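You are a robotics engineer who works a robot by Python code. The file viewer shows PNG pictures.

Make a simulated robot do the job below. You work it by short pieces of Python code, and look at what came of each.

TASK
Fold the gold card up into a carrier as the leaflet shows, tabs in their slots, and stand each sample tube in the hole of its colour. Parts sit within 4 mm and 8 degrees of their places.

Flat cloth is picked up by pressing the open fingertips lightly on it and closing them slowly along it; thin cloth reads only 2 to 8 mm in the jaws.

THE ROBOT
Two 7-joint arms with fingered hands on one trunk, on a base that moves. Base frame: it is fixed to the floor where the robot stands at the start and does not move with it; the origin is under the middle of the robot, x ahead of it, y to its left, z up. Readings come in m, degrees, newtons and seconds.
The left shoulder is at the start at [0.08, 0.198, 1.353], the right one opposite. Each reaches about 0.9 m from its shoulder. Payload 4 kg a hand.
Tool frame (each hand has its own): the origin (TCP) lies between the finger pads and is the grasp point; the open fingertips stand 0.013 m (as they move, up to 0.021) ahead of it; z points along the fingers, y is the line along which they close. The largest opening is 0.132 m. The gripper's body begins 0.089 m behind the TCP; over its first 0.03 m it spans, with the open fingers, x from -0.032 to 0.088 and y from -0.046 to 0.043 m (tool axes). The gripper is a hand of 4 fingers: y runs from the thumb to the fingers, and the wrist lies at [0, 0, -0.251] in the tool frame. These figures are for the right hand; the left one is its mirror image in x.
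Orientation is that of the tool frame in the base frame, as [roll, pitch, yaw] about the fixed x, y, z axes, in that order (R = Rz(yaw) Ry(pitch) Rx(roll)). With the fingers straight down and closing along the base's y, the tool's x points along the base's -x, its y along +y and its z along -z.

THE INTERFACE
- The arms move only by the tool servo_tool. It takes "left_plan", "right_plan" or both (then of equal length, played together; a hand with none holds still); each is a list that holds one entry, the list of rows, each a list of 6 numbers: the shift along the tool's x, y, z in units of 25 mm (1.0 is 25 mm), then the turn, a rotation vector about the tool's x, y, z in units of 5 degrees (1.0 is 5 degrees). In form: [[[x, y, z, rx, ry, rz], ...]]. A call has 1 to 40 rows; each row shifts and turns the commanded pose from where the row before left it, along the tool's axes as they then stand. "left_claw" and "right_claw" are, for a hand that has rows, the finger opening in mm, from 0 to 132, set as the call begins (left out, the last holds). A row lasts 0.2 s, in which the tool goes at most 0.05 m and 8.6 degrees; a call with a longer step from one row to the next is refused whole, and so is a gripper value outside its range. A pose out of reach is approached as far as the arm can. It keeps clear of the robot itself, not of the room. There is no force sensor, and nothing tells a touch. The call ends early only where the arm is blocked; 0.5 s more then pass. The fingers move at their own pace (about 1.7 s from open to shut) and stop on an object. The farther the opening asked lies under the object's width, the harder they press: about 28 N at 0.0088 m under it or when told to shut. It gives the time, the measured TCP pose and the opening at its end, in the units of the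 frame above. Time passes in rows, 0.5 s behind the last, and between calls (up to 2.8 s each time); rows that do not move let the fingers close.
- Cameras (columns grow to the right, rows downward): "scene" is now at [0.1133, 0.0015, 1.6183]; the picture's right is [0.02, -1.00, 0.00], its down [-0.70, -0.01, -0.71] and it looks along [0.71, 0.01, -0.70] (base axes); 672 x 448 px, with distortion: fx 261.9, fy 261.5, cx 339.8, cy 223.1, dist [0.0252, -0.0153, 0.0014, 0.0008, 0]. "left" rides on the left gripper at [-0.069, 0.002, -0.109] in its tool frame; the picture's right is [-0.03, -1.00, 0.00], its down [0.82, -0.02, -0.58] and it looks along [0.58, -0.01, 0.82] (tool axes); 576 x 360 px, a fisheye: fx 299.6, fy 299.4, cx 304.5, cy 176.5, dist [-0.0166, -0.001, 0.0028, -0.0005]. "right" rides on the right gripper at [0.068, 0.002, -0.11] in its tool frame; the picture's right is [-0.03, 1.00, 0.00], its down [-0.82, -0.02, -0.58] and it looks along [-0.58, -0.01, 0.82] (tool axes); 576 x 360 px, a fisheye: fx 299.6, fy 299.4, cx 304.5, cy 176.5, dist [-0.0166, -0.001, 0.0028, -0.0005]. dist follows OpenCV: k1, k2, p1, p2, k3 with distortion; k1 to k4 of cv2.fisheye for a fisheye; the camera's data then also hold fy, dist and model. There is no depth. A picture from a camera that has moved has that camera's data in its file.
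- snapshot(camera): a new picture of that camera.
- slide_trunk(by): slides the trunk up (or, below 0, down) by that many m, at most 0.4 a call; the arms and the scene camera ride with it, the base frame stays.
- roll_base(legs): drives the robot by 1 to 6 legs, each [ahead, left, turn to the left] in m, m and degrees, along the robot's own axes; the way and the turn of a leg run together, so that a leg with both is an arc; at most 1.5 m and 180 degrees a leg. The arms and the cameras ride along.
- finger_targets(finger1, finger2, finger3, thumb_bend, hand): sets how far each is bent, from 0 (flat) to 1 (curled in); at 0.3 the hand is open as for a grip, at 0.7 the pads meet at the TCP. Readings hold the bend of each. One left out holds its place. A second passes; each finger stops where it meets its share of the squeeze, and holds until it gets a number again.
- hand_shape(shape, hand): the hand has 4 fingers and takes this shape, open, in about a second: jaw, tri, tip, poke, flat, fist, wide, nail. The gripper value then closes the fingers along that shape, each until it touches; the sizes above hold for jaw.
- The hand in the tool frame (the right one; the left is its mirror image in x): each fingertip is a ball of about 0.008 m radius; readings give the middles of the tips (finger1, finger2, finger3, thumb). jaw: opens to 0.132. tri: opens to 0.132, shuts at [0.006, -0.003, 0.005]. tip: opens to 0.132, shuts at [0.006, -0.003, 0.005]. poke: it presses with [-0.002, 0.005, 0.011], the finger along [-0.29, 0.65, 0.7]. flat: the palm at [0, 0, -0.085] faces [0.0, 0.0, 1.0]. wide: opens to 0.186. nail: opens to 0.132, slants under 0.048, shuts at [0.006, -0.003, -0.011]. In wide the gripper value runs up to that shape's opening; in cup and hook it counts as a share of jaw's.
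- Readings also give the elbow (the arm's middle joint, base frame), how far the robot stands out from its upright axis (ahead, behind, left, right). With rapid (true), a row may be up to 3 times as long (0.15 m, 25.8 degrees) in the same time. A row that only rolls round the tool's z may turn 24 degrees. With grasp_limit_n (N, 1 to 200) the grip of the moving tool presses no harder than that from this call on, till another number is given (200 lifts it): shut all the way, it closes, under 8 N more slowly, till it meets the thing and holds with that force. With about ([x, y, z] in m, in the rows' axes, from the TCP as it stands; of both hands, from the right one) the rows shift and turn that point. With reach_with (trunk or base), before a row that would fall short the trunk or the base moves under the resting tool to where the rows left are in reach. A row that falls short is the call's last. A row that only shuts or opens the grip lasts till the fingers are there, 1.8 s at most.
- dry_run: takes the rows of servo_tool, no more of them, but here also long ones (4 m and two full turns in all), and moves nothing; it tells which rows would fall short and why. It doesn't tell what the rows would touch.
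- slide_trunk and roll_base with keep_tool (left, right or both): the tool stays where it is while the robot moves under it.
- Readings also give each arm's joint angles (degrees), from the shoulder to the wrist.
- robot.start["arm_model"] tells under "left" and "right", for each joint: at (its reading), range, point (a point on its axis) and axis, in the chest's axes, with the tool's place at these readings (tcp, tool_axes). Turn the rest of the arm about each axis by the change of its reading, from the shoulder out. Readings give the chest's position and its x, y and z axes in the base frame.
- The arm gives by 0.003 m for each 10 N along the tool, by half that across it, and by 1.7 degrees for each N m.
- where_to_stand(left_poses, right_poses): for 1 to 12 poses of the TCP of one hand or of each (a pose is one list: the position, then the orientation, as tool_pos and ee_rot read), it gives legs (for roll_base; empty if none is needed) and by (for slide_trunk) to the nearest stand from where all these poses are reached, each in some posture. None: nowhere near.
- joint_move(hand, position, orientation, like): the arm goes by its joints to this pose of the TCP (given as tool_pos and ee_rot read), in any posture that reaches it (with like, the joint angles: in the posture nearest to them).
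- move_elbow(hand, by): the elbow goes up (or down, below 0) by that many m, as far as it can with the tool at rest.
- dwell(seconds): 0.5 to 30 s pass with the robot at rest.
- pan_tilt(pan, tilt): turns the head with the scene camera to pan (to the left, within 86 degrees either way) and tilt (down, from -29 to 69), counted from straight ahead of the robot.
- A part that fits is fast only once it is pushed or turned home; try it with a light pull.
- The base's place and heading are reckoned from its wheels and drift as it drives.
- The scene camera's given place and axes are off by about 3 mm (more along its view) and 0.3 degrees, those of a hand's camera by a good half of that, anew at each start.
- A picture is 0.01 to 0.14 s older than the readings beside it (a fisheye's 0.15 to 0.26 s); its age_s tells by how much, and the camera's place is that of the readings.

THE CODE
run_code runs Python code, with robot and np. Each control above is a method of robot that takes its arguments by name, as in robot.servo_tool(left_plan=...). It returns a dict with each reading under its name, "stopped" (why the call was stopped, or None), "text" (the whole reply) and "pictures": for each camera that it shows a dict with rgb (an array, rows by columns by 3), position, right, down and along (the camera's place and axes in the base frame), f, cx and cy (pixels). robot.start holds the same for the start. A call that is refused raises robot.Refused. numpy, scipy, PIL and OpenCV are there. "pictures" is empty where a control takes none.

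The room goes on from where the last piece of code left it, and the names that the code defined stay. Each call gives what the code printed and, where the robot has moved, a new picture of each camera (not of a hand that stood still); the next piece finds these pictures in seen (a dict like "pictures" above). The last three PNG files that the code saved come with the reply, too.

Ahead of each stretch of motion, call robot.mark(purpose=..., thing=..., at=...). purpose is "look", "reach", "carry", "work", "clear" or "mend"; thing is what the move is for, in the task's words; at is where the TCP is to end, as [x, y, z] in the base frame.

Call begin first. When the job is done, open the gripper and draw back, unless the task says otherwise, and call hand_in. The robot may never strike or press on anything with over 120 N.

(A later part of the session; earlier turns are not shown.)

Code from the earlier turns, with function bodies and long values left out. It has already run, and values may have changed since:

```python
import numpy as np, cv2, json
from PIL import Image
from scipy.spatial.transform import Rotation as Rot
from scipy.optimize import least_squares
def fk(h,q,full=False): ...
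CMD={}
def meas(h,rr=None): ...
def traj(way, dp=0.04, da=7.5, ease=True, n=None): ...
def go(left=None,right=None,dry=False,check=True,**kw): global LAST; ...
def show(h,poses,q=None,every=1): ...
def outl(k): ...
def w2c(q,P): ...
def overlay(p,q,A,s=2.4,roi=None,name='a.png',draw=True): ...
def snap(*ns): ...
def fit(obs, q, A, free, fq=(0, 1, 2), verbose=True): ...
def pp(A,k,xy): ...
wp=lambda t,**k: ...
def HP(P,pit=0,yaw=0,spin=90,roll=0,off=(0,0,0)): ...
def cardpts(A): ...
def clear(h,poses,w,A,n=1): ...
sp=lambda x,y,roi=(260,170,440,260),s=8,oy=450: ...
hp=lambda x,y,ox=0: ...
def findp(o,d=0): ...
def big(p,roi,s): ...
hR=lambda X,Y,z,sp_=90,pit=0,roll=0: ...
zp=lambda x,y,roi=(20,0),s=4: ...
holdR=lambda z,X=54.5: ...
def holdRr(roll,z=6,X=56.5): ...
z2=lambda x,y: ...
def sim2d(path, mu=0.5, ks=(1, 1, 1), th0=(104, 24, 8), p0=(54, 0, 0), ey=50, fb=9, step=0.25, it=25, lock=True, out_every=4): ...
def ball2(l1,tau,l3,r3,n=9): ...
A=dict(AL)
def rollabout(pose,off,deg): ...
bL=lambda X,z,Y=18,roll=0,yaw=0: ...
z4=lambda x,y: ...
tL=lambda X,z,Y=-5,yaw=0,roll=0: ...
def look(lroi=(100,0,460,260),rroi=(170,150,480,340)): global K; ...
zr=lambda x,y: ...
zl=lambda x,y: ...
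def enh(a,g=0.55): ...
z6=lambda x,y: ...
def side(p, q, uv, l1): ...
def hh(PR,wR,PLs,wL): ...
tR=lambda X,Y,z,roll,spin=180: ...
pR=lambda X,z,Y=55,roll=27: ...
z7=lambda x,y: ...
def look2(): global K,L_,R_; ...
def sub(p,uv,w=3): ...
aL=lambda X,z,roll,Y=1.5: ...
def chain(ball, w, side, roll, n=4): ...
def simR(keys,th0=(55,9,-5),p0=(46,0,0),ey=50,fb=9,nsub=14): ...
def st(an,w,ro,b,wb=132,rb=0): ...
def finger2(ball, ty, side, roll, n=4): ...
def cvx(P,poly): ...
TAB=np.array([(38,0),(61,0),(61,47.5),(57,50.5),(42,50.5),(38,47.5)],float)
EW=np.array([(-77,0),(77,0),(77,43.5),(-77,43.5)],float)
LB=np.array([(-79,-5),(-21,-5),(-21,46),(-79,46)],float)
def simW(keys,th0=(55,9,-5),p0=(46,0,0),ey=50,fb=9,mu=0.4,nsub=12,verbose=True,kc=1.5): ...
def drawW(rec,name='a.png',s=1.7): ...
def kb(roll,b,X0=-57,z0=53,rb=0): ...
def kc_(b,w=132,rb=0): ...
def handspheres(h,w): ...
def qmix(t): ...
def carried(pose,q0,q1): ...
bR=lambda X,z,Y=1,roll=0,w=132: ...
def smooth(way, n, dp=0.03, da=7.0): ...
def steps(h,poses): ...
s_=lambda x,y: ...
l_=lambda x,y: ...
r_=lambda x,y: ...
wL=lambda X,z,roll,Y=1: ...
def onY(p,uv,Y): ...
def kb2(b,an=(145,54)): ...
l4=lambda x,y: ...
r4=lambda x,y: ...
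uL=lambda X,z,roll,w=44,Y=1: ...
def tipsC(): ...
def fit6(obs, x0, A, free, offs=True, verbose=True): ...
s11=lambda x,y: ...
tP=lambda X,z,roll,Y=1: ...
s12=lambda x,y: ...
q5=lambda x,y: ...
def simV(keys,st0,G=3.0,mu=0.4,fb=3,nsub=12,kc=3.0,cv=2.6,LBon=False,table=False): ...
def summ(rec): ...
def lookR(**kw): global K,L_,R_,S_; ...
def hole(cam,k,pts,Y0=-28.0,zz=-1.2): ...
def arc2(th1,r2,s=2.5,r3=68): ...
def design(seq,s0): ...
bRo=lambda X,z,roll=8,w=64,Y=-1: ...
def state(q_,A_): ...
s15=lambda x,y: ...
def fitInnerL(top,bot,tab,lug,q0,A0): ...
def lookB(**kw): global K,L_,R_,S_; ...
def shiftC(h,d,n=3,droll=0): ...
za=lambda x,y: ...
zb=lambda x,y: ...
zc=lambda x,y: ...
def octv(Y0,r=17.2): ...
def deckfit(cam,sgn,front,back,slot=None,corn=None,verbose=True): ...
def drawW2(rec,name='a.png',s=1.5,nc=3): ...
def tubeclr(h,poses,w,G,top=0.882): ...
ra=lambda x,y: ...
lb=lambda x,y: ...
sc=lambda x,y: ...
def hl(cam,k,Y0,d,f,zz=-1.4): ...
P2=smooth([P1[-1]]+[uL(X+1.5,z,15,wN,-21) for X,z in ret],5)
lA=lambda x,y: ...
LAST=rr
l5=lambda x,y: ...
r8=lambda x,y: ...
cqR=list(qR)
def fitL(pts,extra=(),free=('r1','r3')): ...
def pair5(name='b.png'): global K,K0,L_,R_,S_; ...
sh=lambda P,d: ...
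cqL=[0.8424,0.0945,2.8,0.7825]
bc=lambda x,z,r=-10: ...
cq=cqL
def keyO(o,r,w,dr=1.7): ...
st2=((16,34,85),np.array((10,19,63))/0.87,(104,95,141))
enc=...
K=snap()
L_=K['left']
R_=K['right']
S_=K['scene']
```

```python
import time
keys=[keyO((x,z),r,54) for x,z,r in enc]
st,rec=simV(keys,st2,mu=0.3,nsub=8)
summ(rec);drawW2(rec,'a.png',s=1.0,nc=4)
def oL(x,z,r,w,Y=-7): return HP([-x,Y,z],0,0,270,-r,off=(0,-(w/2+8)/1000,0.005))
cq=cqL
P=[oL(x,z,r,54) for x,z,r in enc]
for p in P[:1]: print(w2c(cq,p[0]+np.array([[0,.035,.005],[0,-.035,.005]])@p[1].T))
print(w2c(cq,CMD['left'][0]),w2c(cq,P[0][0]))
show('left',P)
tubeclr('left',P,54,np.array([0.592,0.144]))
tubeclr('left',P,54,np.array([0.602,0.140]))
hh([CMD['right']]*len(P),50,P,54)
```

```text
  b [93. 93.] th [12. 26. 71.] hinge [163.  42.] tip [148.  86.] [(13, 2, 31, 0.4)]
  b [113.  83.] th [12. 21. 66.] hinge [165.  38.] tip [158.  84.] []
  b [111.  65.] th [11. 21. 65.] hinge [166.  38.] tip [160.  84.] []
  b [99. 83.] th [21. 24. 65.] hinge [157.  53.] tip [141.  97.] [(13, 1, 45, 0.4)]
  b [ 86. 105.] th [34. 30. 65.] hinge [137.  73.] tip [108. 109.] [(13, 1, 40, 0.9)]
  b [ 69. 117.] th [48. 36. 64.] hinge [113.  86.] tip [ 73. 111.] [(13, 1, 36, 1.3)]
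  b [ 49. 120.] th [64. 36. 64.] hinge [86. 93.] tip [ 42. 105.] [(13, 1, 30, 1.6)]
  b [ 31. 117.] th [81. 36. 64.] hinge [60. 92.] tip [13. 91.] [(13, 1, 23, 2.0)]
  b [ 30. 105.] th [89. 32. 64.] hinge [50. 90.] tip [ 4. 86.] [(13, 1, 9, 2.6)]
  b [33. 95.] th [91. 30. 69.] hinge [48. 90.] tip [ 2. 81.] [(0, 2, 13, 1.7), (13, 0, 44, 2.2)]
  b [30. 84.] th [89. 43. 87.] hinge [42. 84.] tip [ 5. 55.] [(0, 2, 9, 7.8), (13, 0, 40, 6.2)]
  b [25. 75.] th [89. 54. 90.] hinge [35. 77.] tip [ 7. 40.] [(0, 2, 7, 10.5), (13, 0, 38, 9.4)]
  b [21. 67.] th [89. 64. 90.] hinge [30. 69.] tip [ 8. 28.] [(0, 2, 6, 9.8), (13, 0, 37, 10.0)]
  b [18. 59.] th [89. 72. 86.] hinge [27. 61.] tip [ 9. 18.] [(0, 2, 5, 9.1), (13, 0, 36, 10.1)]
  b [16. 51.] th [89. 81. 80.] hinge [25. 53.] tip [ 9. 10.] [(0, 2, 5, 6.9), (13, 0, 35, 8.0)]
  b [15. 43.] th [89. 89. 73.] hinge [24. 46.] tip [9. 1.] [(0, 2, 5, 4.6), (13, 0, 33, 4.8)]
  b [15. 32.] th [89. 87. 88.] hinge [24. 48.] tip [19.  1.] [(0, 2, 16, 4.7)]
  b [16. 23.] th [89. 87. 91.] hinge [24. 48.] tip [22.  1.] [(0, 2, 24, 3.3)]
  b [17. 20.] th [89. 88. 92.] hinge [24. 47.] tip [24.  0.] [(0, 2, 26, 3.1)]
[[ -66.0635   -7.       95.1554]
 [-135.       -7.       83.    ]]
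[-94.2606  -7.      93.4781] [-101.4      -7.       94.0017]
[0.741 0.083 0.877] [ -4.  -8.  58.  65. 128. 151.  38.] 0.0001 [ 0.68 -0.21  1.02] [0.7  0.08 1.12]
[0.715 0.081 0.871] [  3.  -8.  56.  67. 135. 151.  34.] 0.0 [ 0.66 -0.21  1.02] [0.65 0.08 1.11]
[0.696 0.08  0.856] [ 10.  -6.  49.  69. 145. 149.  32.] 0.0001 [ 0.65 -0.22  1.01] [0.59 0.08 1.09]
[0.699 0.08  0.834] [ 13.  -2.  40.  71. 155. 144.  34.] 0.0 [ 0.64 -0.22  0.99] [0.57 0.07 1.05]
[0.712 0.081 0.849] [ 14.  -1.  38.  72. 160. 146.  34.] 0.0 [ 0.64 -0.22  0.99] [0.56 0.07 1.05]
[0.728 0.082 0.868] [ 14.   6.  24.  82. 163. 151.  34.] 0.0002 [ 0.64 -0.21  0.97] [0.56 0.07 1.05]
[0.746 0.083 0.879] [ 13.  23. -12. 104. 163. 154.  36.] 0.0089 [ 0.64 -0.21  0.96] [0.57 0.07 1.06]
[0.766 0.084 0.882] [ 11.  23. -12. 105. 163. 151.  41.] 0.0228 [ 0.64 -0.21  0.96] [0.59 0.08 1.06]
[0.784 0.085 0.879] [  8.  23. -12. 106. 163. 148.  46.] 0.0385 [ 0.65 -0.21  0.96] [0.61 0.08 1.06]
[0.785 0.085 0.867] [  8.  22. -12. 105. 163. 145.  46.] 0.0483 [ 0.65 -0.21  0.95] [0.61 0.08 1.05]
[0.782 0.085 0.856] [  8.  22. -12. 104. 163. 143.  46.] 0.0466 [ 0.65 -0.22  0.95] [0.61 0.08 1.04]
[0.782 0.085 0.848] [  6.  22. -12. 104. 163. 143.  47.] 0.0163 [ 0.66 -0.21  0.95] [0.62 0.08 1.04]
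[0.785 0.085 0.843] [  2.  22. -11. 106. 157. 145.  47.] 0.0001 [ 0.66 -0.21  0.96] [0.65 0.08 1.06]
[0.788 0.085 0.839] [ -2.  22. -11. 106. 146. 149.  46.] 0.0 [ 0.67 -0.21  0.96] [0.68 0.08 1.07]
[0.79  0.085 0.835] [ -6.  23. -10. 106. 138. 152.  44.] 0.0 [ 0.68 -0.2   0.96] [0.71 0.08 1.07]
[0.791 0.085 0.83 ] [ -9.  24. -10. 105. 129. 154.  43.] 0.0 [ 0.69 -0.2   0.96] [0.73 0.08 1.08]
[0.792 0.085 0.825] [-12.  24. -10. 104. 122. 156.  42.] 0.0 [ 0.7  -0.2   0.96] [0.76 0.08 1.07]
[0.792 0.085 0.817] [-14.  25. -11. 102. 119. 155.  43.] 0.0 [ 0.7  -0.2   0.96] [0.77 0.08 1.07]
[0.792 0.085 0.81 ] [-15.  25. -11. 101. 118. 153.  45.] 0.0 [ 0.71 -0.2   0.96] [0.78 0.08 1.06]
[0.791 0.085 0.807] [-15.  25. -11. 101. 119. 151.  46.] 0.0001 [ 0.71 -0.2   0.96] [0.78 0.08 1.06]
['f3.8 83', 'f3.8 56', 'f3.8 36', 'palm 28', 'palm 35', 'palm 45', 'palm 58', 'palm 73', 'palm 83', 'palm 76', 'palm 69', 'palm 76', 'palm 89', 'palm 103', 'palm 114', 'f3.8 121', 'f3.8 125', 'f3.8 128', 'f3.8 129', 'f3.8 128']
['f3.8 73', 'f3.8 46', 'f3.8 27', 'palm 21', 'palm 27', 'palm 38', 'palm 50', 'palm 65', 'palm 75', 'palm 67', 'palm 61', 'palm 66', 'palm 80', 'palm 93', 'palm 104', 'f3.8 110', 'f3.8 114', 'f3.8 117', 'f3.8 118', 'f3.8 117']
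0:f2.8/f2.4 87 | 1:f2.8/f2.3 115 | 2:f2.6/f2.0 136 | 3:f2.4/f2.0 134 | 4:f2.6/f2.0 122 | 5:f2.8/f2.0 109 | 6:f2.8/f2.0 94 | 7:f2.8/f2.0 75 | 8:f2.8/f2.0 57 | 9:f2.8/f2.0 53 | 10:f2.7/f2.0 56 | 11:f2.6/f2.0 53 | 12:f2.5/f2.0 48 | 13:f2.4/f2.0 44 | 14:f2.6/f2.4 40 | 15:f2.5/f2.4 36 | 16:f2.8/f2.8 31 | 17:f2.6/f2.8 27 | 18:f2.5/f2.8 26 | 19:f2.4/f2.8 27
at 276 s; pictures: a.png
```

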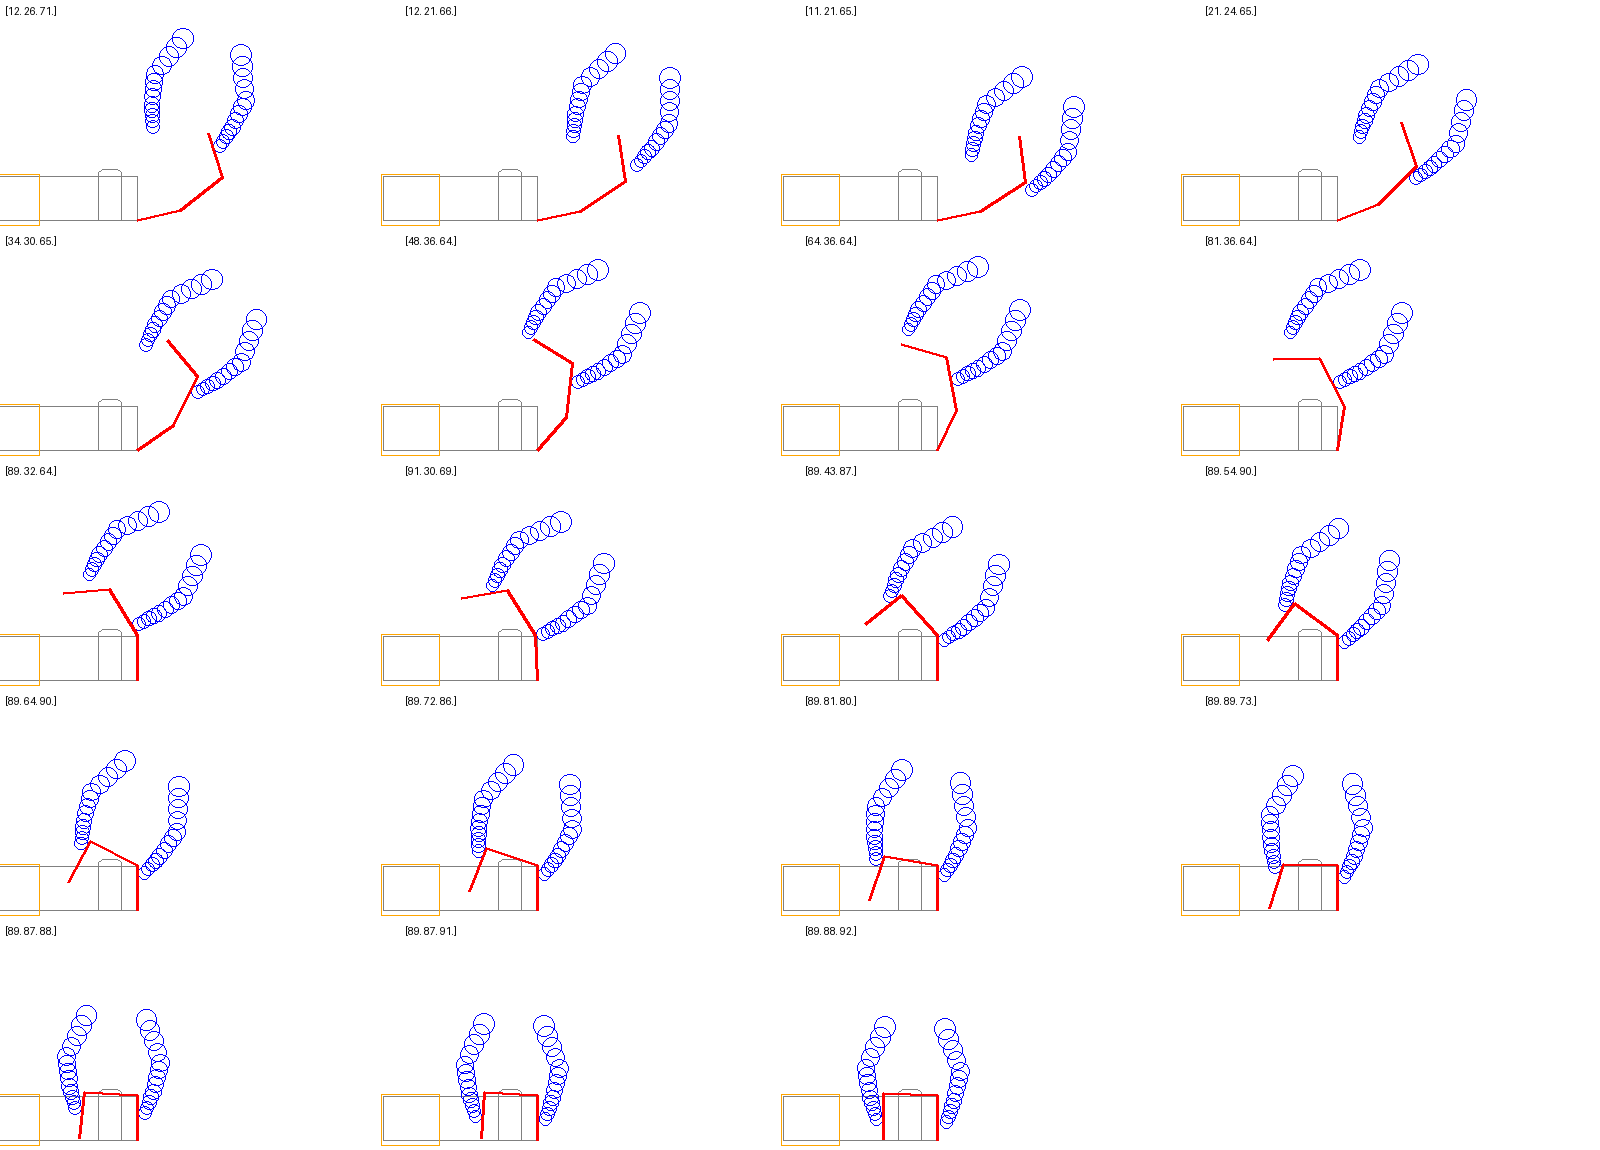

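```python
print([j['range'] for j in robot.start['arm_model']['left']['joints']] if 'joints' in robot.start['arm_model']['left'] else robot.start['arm_model']['left'])
for rm in (45,42,39):
    P=[oL(x,z,min(r,rm),54) for x,z,r in enc[1:]]
    PP=traj([CMD['left']]+P,dp=0.02,da=6)
    print(rm,len(PP));rr=go(left=PP,dry=True)
```

```text
{'at': [-15.26, -44.23, 78.85, 80.47, 114.74, 154.04, -140.0], 'range': [[-107.0, 107.0], [-66.0, 124.0], [-26.0, 95.0], [2.0, 147.0], [-164.0, 164.0], [-164.0, 164.0], [-172.0, 172.0]], 'point': [[0.0786, 0.1976, 0.1003], [0.0787, 0.1976, 0.0002], [-0.0342, 0.2284, -0.1202], [0.0866, 0.1955, -0.2378], [0.1866, 0.1682, -0.229], [0.3678, 0.1187, -0.1408], [0.3679, 0.1187, -0.2108]], 'axis': [[-0.001, 0.0, 1.0], [-0.2632, -0.9647, -0.0002], [-0.2632, -0.9647, -0.0002], [-0.2632, -0.9647, -0.0002], [-0.8732, 0.2383, -0.425], [-0.6639, 0.5567, 0.4994], [-0.0011, 0.0001, 1.0]], 'slides': [False, False, False, False, False, False, False], 'tcp': [0.3681, 0.1187, -0.3921], 'tool_axes': [[-1.0, 0.0, -0.0011], [0.0, 1.0, -0.0001], [0.0011, -0.0001, -1.0]]}
45 19
left hand would fall short: row 9, 10, 11 (row 9: joint 5 at its end (1 is at the shoulder); short by 0.019 m and 0.0 degrees; another posture of the arm reaches the last pose; with reach_with the robot looks for a place from which the rows are in reach)
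left fingertips at the last pose, as now bent (base frame): [[1.244, -0.559, 0.802], [1.259, -0.526, 0.802], [1.186, -0.494, 0.799], [1.171, -0.528, 0.799]]
42 19
left hand would fall short: row 10, 11 (row 10: joint 5 at its end (1 is at the shoulder); short by 0.008 m and 0.0 degrees; another posture of the arm reaches the last pose; with reach_with the robot looks for a place from which the rows are in reach)
left fingertips at the last pose, as now bent (base frame): [[1.245, -0.559, 0.802], [1.259, -0.526, 0.802], [1.186, -0.494, 0.799], [1.171, -0.528, 0.799]]
39 19
left hand would fall short: row 12 (row 12: joint 5 at its end (1 is at the shoulder); short by 0.013 m and 1.0 degrees; another posture of the arm reaches the last pose; with reach_with the robot looks for a place from which the rows are in reach)
left fingertips at the last pose, as now bent (base frame): [[1.244, -0.559, 0.802], [1.259, -0.526, 0.802], [1.186, -0.494, 0.799], [1.171, -0.528, 0.799]]
at 276 s; pictures: scene
```

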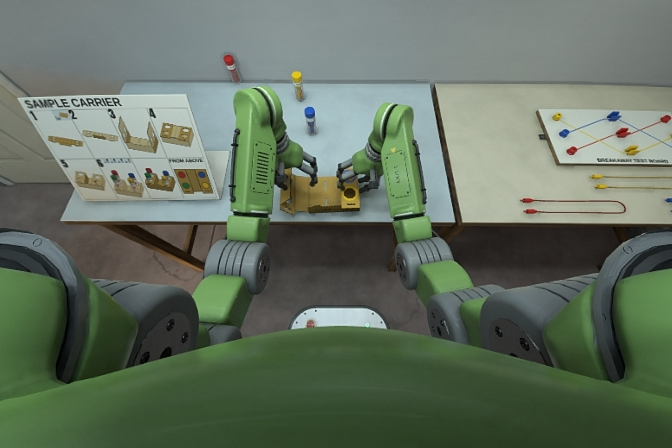

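```python
c0=np.array(LAST['chest position']);Rc=np.array(LAST['chest axes']).T
print(LAST['trunk travel'] if 'trunk travel' in LAST else [k for k in LAST.keys()])
q0=np.array(LAST['left_joint angles'],float);print(q0)
rng=np.array(robot.start['arm_model']['left']['range'],float)
def minj5(pose,c,q0):
    T,R=pose;Tl=Rc.T@(T-c);Rl=Rc.T@R
    def f(q):
        p,Rm=fk('left',q)[:2];return np.r_[(p-Tl)*1000,Rot.from_matrix(Rm@Rl.T).as_rotvec(degrees=True)*5,0.01*(q[4]-100)]
    lo=rng[:,0]+3;hi=rng[:,1]-3;hi[4]=190
    s=least_squares(f,np.clip(q0,lo+1,hi-1),bounds=(lo,hi));return s.x.round(0),np.abs(s.fun[:6]).max().round(2)
for dz in(-0.08,-0.04,0,0.05,0.1,0.15,0.2):
    print(dz,[minj5(oL(83,46,r,54),c0+[0,0,dz],np.array([8,0,40,70,160,145,46.])) for r in(44,38)])
```

```text
['stopped', 'text', 'time_s', 'left_tool_pos', 'left_ee_rot', 'left_width', 'left_shape', 'left_bend', 'left_fingertips', 'left_joint angles', 'left_elbow', 'right_tool_pos', 'right_ee_rot', 'right_width', 'right_shape', 'right_bend', 'right_fingertips', 'right_joint angles', 'right_elbow', "left joints allow a turn about the tool's z of", "right joints allow a turn about the tool's z of", 'trunk travel left (down, up)', 'robot x, y, heading', 'stands out', 'chest position', 'chest axes', 'head pan, tilt', 'pictures']
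[ -5.2  -7.2  58.   65.  127.7 151.5  39.2]
-0.08 [(array([  8.,  11.,  18.,  95., 160., 161.,  40.]), np.float64(0.0)), (array([  5.,   4.,  35.,  85., 152., 161.,  39.]), np.float64(0.0))]
-0.04 [(array([  8.,  24., -12., 108., 166., 152.,  44.]), np.float64(0.0)), (array([  5.,  25., -12., 110., 155., 157.,  41.]), np.float64(0.0))]
0 [(array([  8.,  22., -12., 103., 172., 142.,  47.]), np.float64(0.0)), (array([  5.,  22., -12., 105., 164., 145.,  47.]), np.float64(0.0))]
0.05 [(array([  8.,  20., -12.,  96., 178., 130.,  48.]), np.float64(0.0)), (array([  5.,  20., -12.,  99., 171., 132.,  50.]), np.float64(0.0))]
0.1 [(array([  8.,  19., -12.,  87., 183., 120.,  48.]), np.float64(0.0)), (array([  5.,  19., -12.,  90., 177., 120.,  51.]), np.float64(0.0))]
0.15 [(array([  8.,  21., -12.,  76., 188., 110.,  47.]), np.float64(0.0)), (array([  5.,  20., -12.,  80., 183., 109.,  51.]), np.float64(0.0))]
0.2 [(array([  8.,  23., -12.,  65., 190., 102.,  45.]), np.float64(10.79)), (array([  5.,  22., -12.,  67., 189.,  98.,  50.]), np.float64(0.0))]
at 276 s; pictures: none, as the robot has not moved
```

```python
encB=[(135,83,10,64),(160,74,16,54),(176,55,22,54),(172,32,26,54),(156,46,31,54),(138,66,36,54),(116,80,36,54),(94,82,36,54),(78,74,36,54),(76,62,36,54),(81,52,36,54),(84,45,36,54),(84.5,40,34,54),(84.5,38,30,54),(84.5,37,25,54),(84.5,36,19,54),(84.5,35,13,54),(84.5,33,8,54),(85,27,4,54),(85.5,21,2,54),(86.5,18,2,54)]
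t0=time.time()
for mu in(0.2,0.5):
    st,rec=simV([keyO((x,z),r,w) for x,z,r,w in encB],st2,mu=mu,nsub=8);print(mu);summ(rec[3:])
    if mu==0.2: drawW2(rec,'a.png',s=1.0,nc=4)
print(time.time()-t0)
```

```text
0.2
  b [96. 82.] th [22. 25. 65.] hinge [155.  56.] tip [138.  99.] [(13, 1, 47, 0.5)]
  b [ 81. 107.] th [36. 31. 65.] hinge [134.  75.] tip [103. 110.] [(13, 1, 46, 0.9)]
  b [ 59. 121.] th [51. 35. 64.] hinge [109.  88.] tip [ 69. 111.] [(13, 1, 46, 1.1)]
  b [ 37. 123.] th [65. 38. 64.] hinge [84. 92.] tip [ 39. 103.] [(13, 1, 41, 1.4)]
  b [ 21. 115.] th [79. 38. 64.] hinge [61. 91.] tip [14. 90.] [(13, 1, 30, 1.7)]
  b [ 19. 103.] th [87. 36. 64.] hinge [49. 89.] tip [ 3. 83.] [(13, 1, 16, 2.2)]
  b [24. 93.] th [90. 32. 68.] hinge [49. 90.] tip [ 3. 82.] [(0, 2, 23, 0.9), (13, 1, 4, 2.2)]
  b [27. 86.] th [90. 38. 80.] hinge [43. 86.] tip [ 2. 65.] [(0, 2, 14, 3.6), (13, 0, 44, 3.0)]
  b [26. 79.] th [89. 45. 91.] hinge [40. 83.] tip [ 7. 50.] [(0, 2, 12, 6.8), (13, 0, 40, 5.7)]
  b [24. 73.] th [89. 52. 95.] hinge [36. 78.] tip [10. 40.] [(0, 2, 10, 8.3), (13, 0, 38, 7.4)]
  b [21. 67.] th [89. 59. 95.] hinge [32. 72.] tip [11. 31.] [(0, 2, 10, 7.7), (13, 0, 37, 7.8)]
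  b [18. 59.] th [89. 68. 93.] hinge [28. 65.] tip [12. 22.] [(0, 2, 9, 7.3), (13, 0, 36, 8.0)]
  b [16. 51.] th [89. 76. 89.] hinge [26. 58.] tip [13. 13.] [(0, 2, 9, 6.4), (13, 0, 35, 7.5)]
  b [15. 43.] th [89. 85. 84.] hinge [24. 50.] tip [14.  4.] [(0, 2, 8, 5.2), (13, 0, 33, 5.2)]
  b [15. 32.] th [89. 87. 88.] hinge [24. 48.] tip [19.  1.] [(0, 2, 16, 4.6)]
  b [16. 23.] th [89. 87. 91.] hinge [24. 48.] tip [22.  1.] [(0, 2, 24, 3.3)]
  b [17. 20.] th [89. 87. 93.] hinge [24. 48.] tip [24.  1.] [(0, 2, 27, 3.2)]
0.5
  b [96. 82.] th [22. 25. 65.] hinge [155.  56.] tip [138.  99.] [(13, 1, 47, 0.5)]
  b [ 81. 107.] th [36. 30. 65.] hinge [134.  76.] tip [103. 110.] [(13, 1, 46, 0.8)]
  b [ 59. 121.] th [52. 33. 65.] hinge [109.  88.] tip [ 69. 112.] [(13, 1, 46, 1.0)]
  b [ 37. 123.] th [63. 41. 64.] hinge [84. 91.] tip [ 38. 101.] [(13, 1, 42, 1.5)]
  b [ 21. 115.] th [77. 42. 64.] hinge [61. 90.] tip [14. 87.] [(13, 1, 31, 2.0)]
  b [ 19. 103.] th [86. 40. 64.] hinge [48. 87.] tip [ 2. 79.] [(13, 1, 16, 2.8)]
  b [24. 93.] th [90. 32. 68.] hinge [49. 90.] tip [ 3. 82.] [(0, 2, 23, 0.9), (13, 1, 4, 3.0)]
  b [27. 86.] th [90. 33. 87.] hinge [48. 89.] tip [ 7. 66.] [(0, 2, 19, 3.7), (13, 0, 44, 3.9)]
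  b [26. 79.] th [90. 39. 96.] hinge [44. 86.] tip [11. 53.] [(0, 2, 17, 5.5), (13, 0, 40, 5.0)]
  b [24. 73.] th [89. 46. 98.] hinge [39. 82.] tip [12. 44.] [(0, 2, 16, 6.2), (13, 0, 38, 5.9)]
  b [21. 67.] th [89. 54. 99.] hinge [35. 77.] tip [13. 36.] [(0, 2, 15, 5.7), (13, 0, 37, 5.6)]
  b [18. 59.] th [89. 62. 97.] hinge [30. 70.] tip [13. 26.] [(0, 2, 14, 5.6), (13, 0, 36, 6.0)]
  b [16. 51.] th [89. 71. 94.] hinge [27. 62.] tip [15. 17.] [(0, 2, 13, 5.3), (13, 0, 35, 6.1)]
  b [15. 43.] th [89. 80. 90.] hinge [25. 54.] tip [16.  9.] [(0, 2, 13, 4.7), (13, 0, 33, 5.8)]
  b [15. 32.] th [89. 84. 90.] hinge [25. 51.] tip [19.  5.] [(0, 2, 19, 3.9), (13, 0, 27, 2.5)]
  b [16. 23.] th [87. 84. 92.] hinge [26. 52.] tip [21.  6.] [(0, 2, 29, 2.8), (13, 0, 21, 2.0)]
  b [17. 20.] th [83. 85. 92.] hinge [29. 54.] tip [22.  9.] [(0, 2, 35, 1.9), (13, 0, 18, 2.5)]
7.179019451141357
at 276 s; pictures: a.png
```

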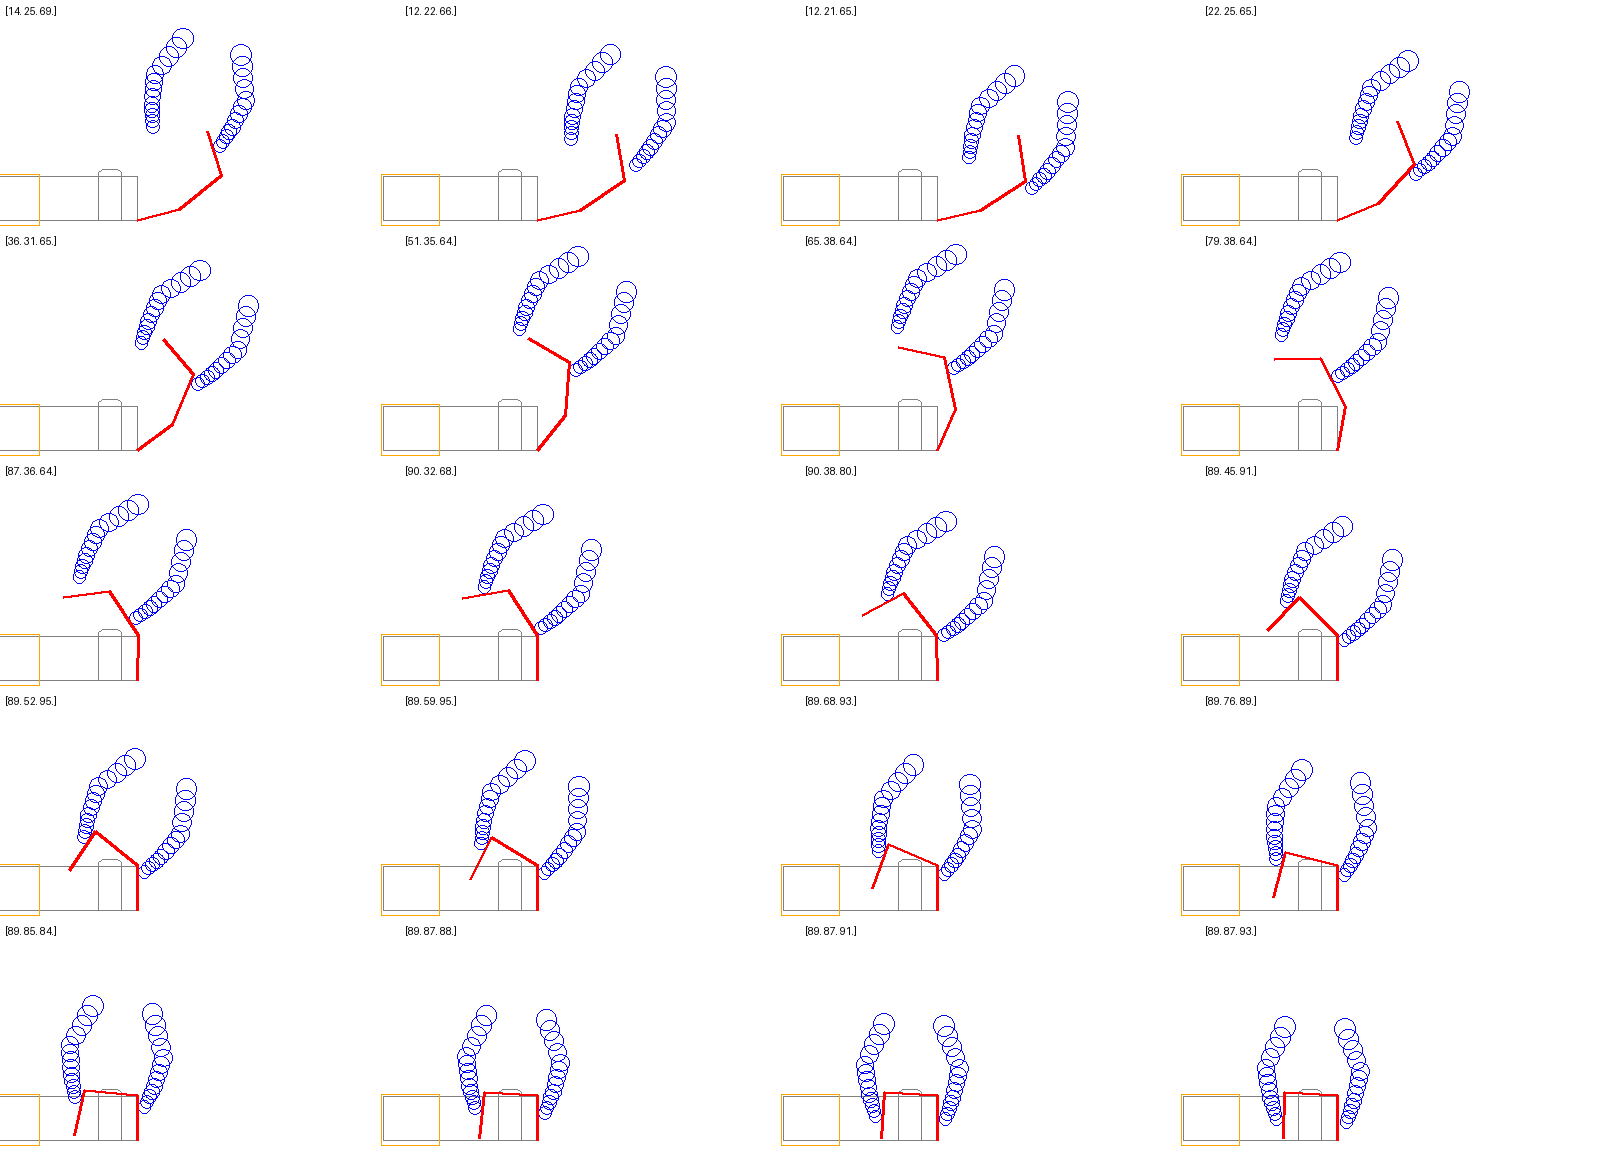

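```python
YC=-8
e1=[(160,73,14),(178,50,18),(178,32,20),(169,28,23),(156,44,29),(138,66,35),(116,80,36),(94,82,36),(79,74,36),(77,63,36)]
for s0 in (st2,):
  for mu in(0.2,0.5):
    st,rec=simV([keyO((135,83),10,64)]+[keyO((x,z),r,54) for x,z,r in e1],s0,mu=mu,nsub=8);print(mu);summ(rec)
P=[oL(x,z,r,54,YC) for x,z,r in e1]
PP=smooth([CMD['left']]+P,20,dp=0.015,da=6);steps('left',PP)
print([w2c(cq,T+R@np.array([0,-.035,.005]))[0][[0,2]].round(0).tolist() for T,R in PP])
tubeclr('left',PP,54,np.array([0.602,0.140]))
rr=go(left=PP,dry=True)
show('left',PP,every=3)
P2=[oL(x,z,r,54,YC) for x,z,r,w in encB[10:]]
rr=go(left=PP+smooth([PP[-1]]+P2,14,dp=0.01,da=4),dry=True)
```

```text
0.2
  b [92. 90.] th [14. 25. 69.] hinge [162.  45.] tip [147.  89.] [(13, 2, 27, 0.3)]
  b [111.  72.] th [12. 22. 66.] hinge [165.  40.] tip [157.  85.] []
  b [112.  56.] th [12. 21. 65.] hinge [165.  39.] tip [159.  85.] []
  b [105.  55.] th [12. 21. 65.] hinge [166.  38.] tip [160.  84.] []
  b [95. 78.] th [21. 24. 65.] hinge [156.  55.] tip [140.  98.] [(14, 1, 51, 0.4)]
  b [ 81. 106.] th [36. 31. 64.] hinge [134.  75.] tip [103. 110.] [(13, 1, 46, 0.9)]
  b [ 59. 121.] th [51. 35. 64.] hinge [109.  88.] tip [ 69. 111.] [(13, 1, 46, 1.1)]
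  b [ 37. 123.] th [65. 38. 64.] hinge [84. 92.] tip [ 39. 103.] [(13, 1, 41, 1.4)]
  b [ 22. 115.] th [78. 38. 64.] hinge [62. 91.] tip [16. 91.] [(13, 1, 30, 1.7)]
  b [ 20. 104.] th [86. 37. 64.] hinge [51. 89.] tip [ 5. 84.] [(13, 1, 17, 2.2)]
0.5
  b [92. 90.] th [ 8. 27. 75.] hinge [165.  36.] tip [150.  80.] [(13, 2, 36, 0.7)]
  b [111.  72.] th [ 8. 21. 66.] hinge [168.  32.] tip [164.  78.] []
  b [112.  56.] th [ 8. 20. 65.] hinge [168.  32.] tip [165.  78.] []
  b [105.  55.] th [11. 20. 65.] hinge [166.  37.] tip [161.  83.] [(14, 2, 0, 0.2)]
  b [95. 78.] th [21. 25. 65.] hinge [156.  55.] tip [139.  98.] [(14, 1, 51, 0.4)]
  b [ 81. 106.] th [36. 30. 64.] hinge [134.  76.] tip [103. 111.] [(13, 1, 46, 0.8)]
  b [ 59. 121.] th [52. 33. 64.] hinge [109.  88.] tip [ 69. 112.] [(13, 1, 46, 1.0)]
  b [ 37. 123.] th [63. 41. 64.] hinge [84. 91.] tip [ 38. 101.] [(13, 1, 42, 1.5)]
  b [ 22. 115.] th [77. 42. 64.] hinge [62. 90.] tip [15. 88.] [(13, 1, 31, 2.0)]
  b [ 20. 104.] th [84. 41. 64.] hinge [50. 88.] tip [ 4. 80.] [(13, 1, 18, 2.7)]
left mm [6, 12, 11, 10, 13, 11, 13, 8, 9, 13, 12, 12, 11, 12, 11, 11, 11, 12, 10, 6] deg [0.7, 1.3, 1.3, 1.5, 1.6, 1.6, 1.3, 2.8, 3.3, 3.1, 2.4, 2.3, 1.9, 0.4, 0.4, 0.0, 0.0, 0.0, 0.0, 0.0]
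Traceback (most recent call last):
  File "code261", line 8, in <module>
    print([w2c(cq,T+R@np.array([0,-.035,.005]))[0][[0,2]].round(0).tolist() for T,R in PP])
           ~~~~~~~~~~~~~~~~~~~~~~~~~~~~~~~~~~~~~~~^^^^^^^
IndexError: invalid index to scalar variable.
at 276 s; pictures: none, as the robot has not moved
```

```python
print([w2c(cq,T+R@np.array([0,-.035,.005]))[[0,2]].round(0).tolist() for T,R in PP])
tubeclr('left',PP,54,np.array([0.602,0.140]))
rr=go(left=PP,dry=True)
show('left',PP,every=3)
P2=[oL(x,z,r,54,YC) for x,z,r,w in encB[10:]]
rr=go(left=PP+smooth([PP[-1]]+P2,14,dp=0.01,da=4),dry=True)
```

```text
[[-134.0, 82.0], [-145.0, 79.0], [-156.0, 75.0], [-165.0, 70.0], [-174.0, 61.0], [-178.0, 50.0], [-178.0, 36.0], [-172.0, 29.0], [-163.0, 32.0], [-157.0, 43.0], [-151.0, 51.0], [-144.0, 60.0], [-136.0, 68.0], [-127.0, 75.0], [-117.0, 80.0], [-105.0, 81.0], [-94.0, 82.0], [-83.0, 78.0], [-78.0, 69.0], [-77.0, 63.0]]
['f3.8 73', 'f3.8 62', 'f3.8 52', 'f3.8 43', 'f3.8 34', 'f3.8 30', 'f3.9 29', 'palm 30', 'palm 32', 'f3.10 36', 'f3.10 40', 'f3.9 44', 'f3.9 50', 'f3.8 59', 'f3.8 68', 'f3.9 78', 'f3.9 88', 'palm 95', 'palm 95', 'palm 91']
every row is in reach
left fingertips at the last pose, as now bent (base frame): [[1.24, -0.558, 0.889], [1.254, -0.525, 0.889], [1.195, -0.499, 0.842], [1.18, -0.533, 0.842]]
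[0.742 0.082 0.876] [ -4.  -8.  58.  66. 129. 151.  39.] 0.0001 [ 0.68 -0.21  1.02] [0.7  0.08 1.12]
[0.711 0.08  0.866] [  3.  -8.  55.  67. 134. 150.  34.] 0.0 [ 0.66 -0.22  1.02] [0.65 0.08 1.11]
[0.696 0.079 0.835] [  7.  -5.  46.  70. 143. 144.  35.] 0.0 [ 0.65 -0.22  1.  ] [0.61 0.08 1.07]
[0.714 0.08  0.846] [ 10.  -4.  42.  72. 153. 145.  36.] 0.0 [ 0.65 -0.22  0.99] [0.59 0.07 1.07]
[0.733 0.081 0.875] [ 11.  -3.  43.  73. 157. 149.  36.] 0.0 [ 0.64 -0.22  1.  ] [0.59 0.07 1.08]
[0.763 0.083 0.889] [  7.  -2.  41.  76. 159. 148.  42.] 0.0 [ 0.65 -0.21  0.99] [0.62 0.08 1.09]
[0.791 0.084 0.876] [  3.   0.  34.  80. 163. 143.  49.] 0.0 [ 0.66 -0.21  0.98] [0.64 0.08 1.08]
[0.791 0.084 0.87 ] [  3.   2.  31.  82. 163. 142.  49.] 0.0001 [ 0.66 -0.22  0.98] [0.64 0.08 1.07]
every row is in reach
left fingertips at the last pose, as now bent (base frame): [[1.244, -0.56, 0.802], [1.259, -0.527, 0.802], [1.186, -0.495, 0.799], [1.171, -0.529, 0.799]]
at 276 s; pictures: scene
```

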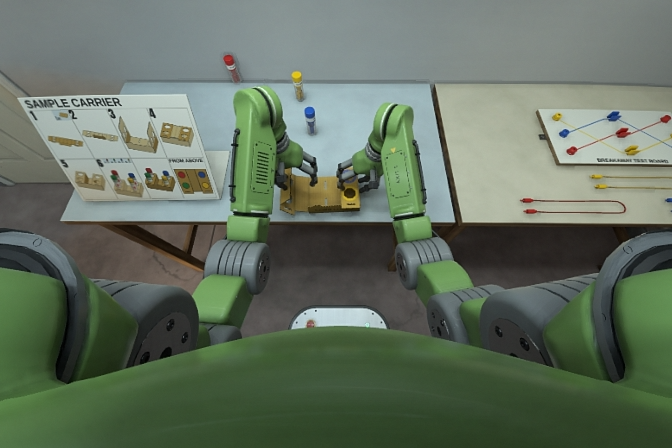

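```python
robot.mark(purpose='work',thing='left side wall and deck of the gold card',at=PP[-1][0].tolist())
go(left=PP[:13],left_claw=54)
A.update(l1=36,l2=31,l3=64)
K=snap();L_=K['left'];R_=K['right'];S_=K['scene'];tipsC()
Image.fromarray(enh(overlay(L_,cqL,A,2.4,name=None),.6)).save('a.png')
Image.fromarray(enh(overlay(R_,cqR,A,2.4,name=None),.7)).save('b.png')
```

```text
t 278.9 stopped None
  left pos [ 1.1619 -0.5028  0.873 ] err mm [-0.3  1.4 -1.6] deg [-0.   0.1  0.1] w 0.0536 q [10.8, -4.9, 47.2, 70.3, 157.4, 148.6, 36.3]
  right pos [ 1.3321 -0.5709  0.8274] err mm [-2.2  2.2  3.7] deg [0.5 0.8 0.2] w 0.0455 q [-10.1, 9.7, 24.4, 80.1, 139.6, 144.3, 46.4]
NOTE ["left joints allow a turn about the tool's z of: [210.0, -140.0]"]
left [[-80.6, -25.1, 105.6], [-79.5, 11.3, 106.2], [-136.8, 10.7, 66.1], [-136.1, -26.0, 66.1]]
right [[31.9, -19.3, 55.2], [29.9, 18.2, 55.0], [87.7, 18.1, 35.2], [88.3, -17.8, 33.6]]
at 279 s; pictures: scene, left, a.png, b.png
```

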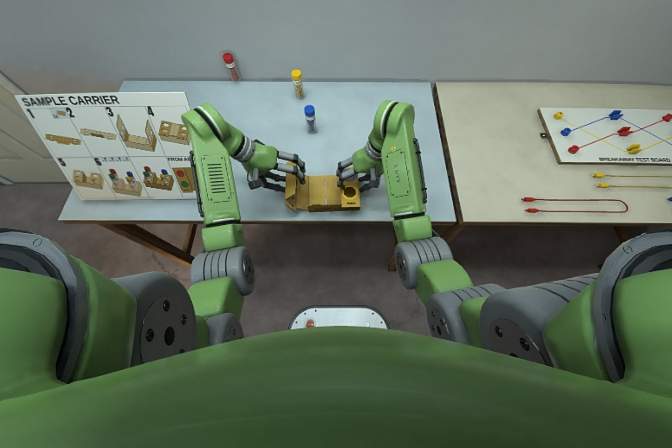

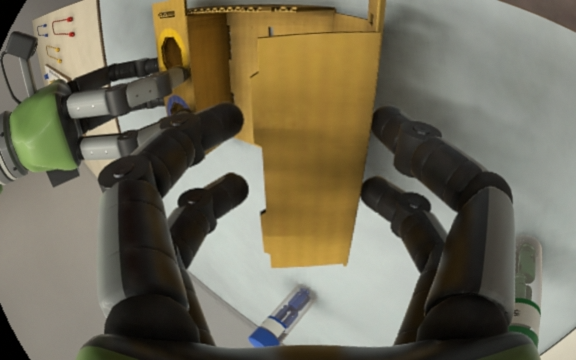

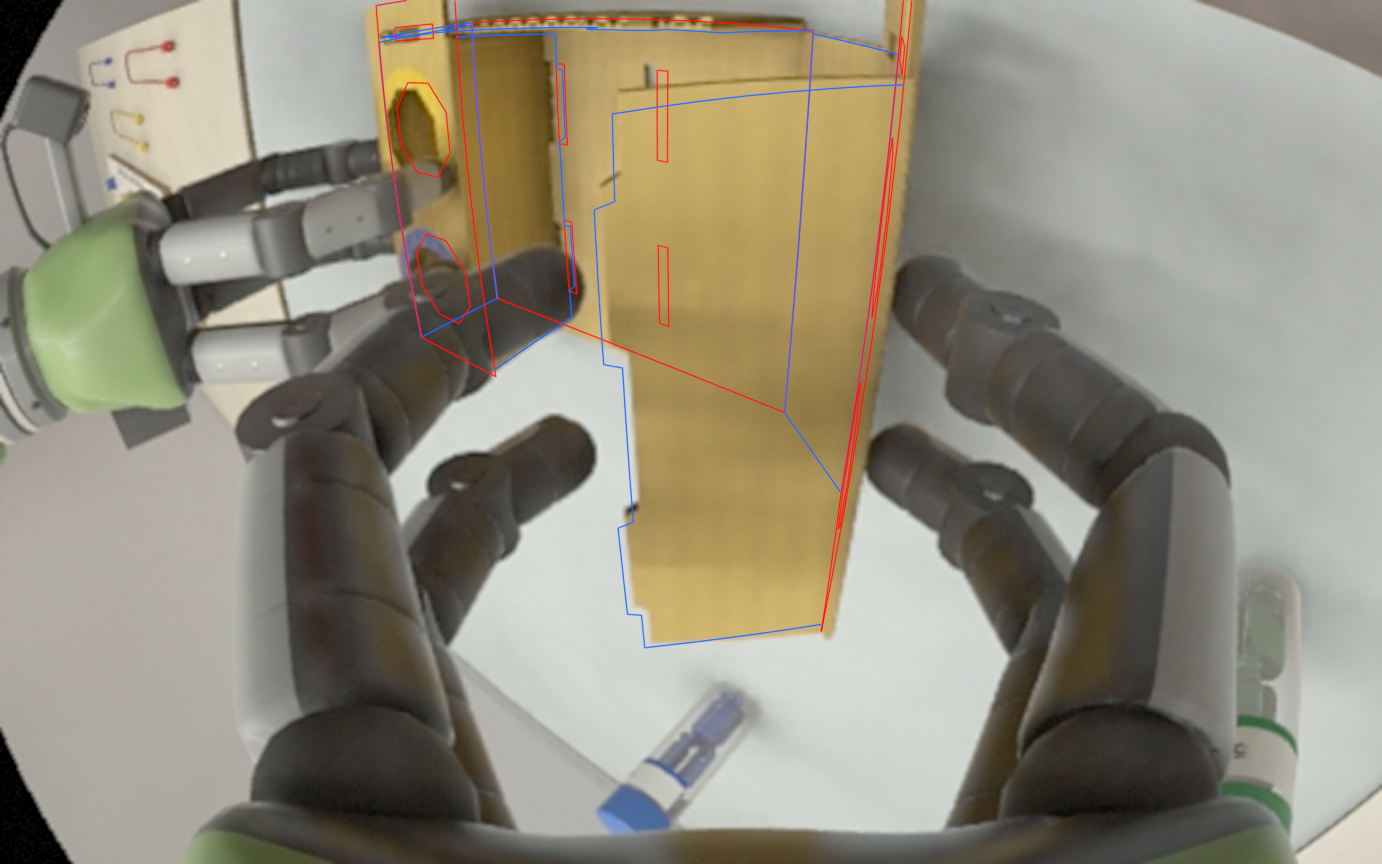

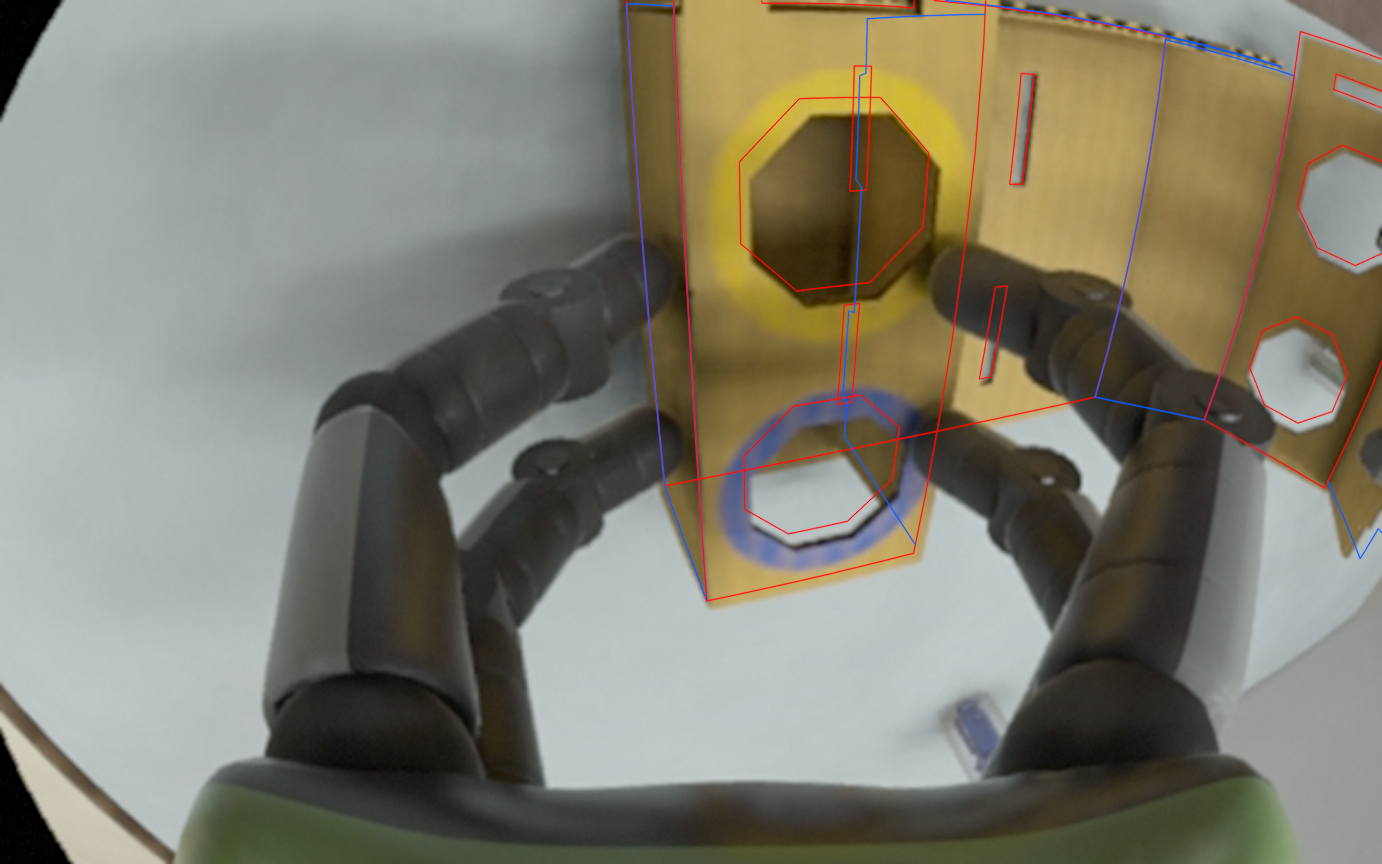

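```python
print(outl('l3')[0].round(1).tolist());print(outl('l2')[0].round(1).tolist())
z24=lambda x,y:((x+.5)/2.4-.5,(y+.5)/2.4-.5)
O3=outl('l3')[0];y0,y1=O3[:,1].min(),O3[:,1].max()
obs=[(L_,'l3',(43.5,y0),z24(619,90)),(L_,'l3',(0,y0),z24(910,75)),(L_,'l3',(43.5,y1),z24(650,643)),(L_,'l3',(0,y1),z24(828,637)),
(L_,'base',(-21.8,-46.5,1.4),z24(645,65)),(L_,'base',(-26.2,-46.5,1.4),z24(656,65)),(L_,'l1',(44.3,-63.5),z24(887,46))]
q,A2=fit(obs,cqL,A,['l1','l2','l3'],fq=(0,1))
print(pp(A2,'l3',np.array([[0,0],[46.5,0]])))
```

```text
[[0.0, -62.5], [43.5, -58.0], [43.5, -45.0], [46.5, -44.0], [46.5, -18.0], [43.5, -17.0], [43.5, 17.0], [46.5, 18.0], [46.5, 44.0], [43.5, 45.0], [43.5, 57.0], [0.0, 60.5]]
[[0.0, -77.0], [53.7, -77.0], [53.7, 63.5], [0.0, 63.5], [0.0, -77.0]]
[0.8455 0.094  2.8    0.7825] {'e': 89.0, 'r1': 91.0, 'r2': 88.0, 'r3': 93.0, 'l1': 36.0, 'l2': 27.0, 'l3': 70.8} res [[0.4, -6.6], [-0.0, 2.0], [-0.4, 0.3], [-0.4, -7.8], [0.7, 1.0], [0.5, 1.4], [-0.3, -0.5]]
[[-137.2316    0.       73.8799]
 [-105.0375    0.      107.4327]]
at 279 s; pictures: none, as the robot has not moved
```

```python
obs=[(L_,'l3',(43.5,-58),z24(619,90)),(L_,'l3',(0,-62.5),z24(910,75)),(L_,'l3',(43.5,57),z24(650,643)),(L_,'l3',(0,60.5),z24(828,637)),
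(L_,'base',(-21.8,-46.5,1.4),z24(645,65)),(L_,'base',(-26.2,-46.5,1.4),z24(656,65)),(L_,'l1',(44.3,-63.5),z24(887,46))]
q,A2=fit(obs,cqL,A,['l1','l2','l3'],fq=(0,1,2))
print(pp(A2,'l3',np.array([[0,0],[46.5,0]])))
T,R=meas('left');print(w2c(q,T+np.array(LAST['left_fingertips'])@R.T).round(1))
Image.fromarray(enh(overlay(L_,q,A2,2.4,name=None),.6)).save('a.png')
```

```text
[0.8449 0.0933 2.9282 0.7825] {'e': 89.0, 'r1': 91.0, 'r2': 88.0, 'r3': 93.0, 'l1': 36.8, 'l2': 26.2, 'l3': 67.9} res [[0.3, 4.9], [-0.0, -0.3], [-0.2, -0.4], [-0.0, -7.9], [1.2, 0.2], [1.0, 0.6], [-0.4, -2.0]]
[[-136.868     0.       74.3766]
 [-106.4346    0.      109.5342]]
[[ -83.1  -23.6  105.6]
 [ -81.9   12.8  106.2]
 [-139.2   12.3   66.1]
 [-138.6  -24.4   66.1]]
at 279 s; pictures: a.png
```

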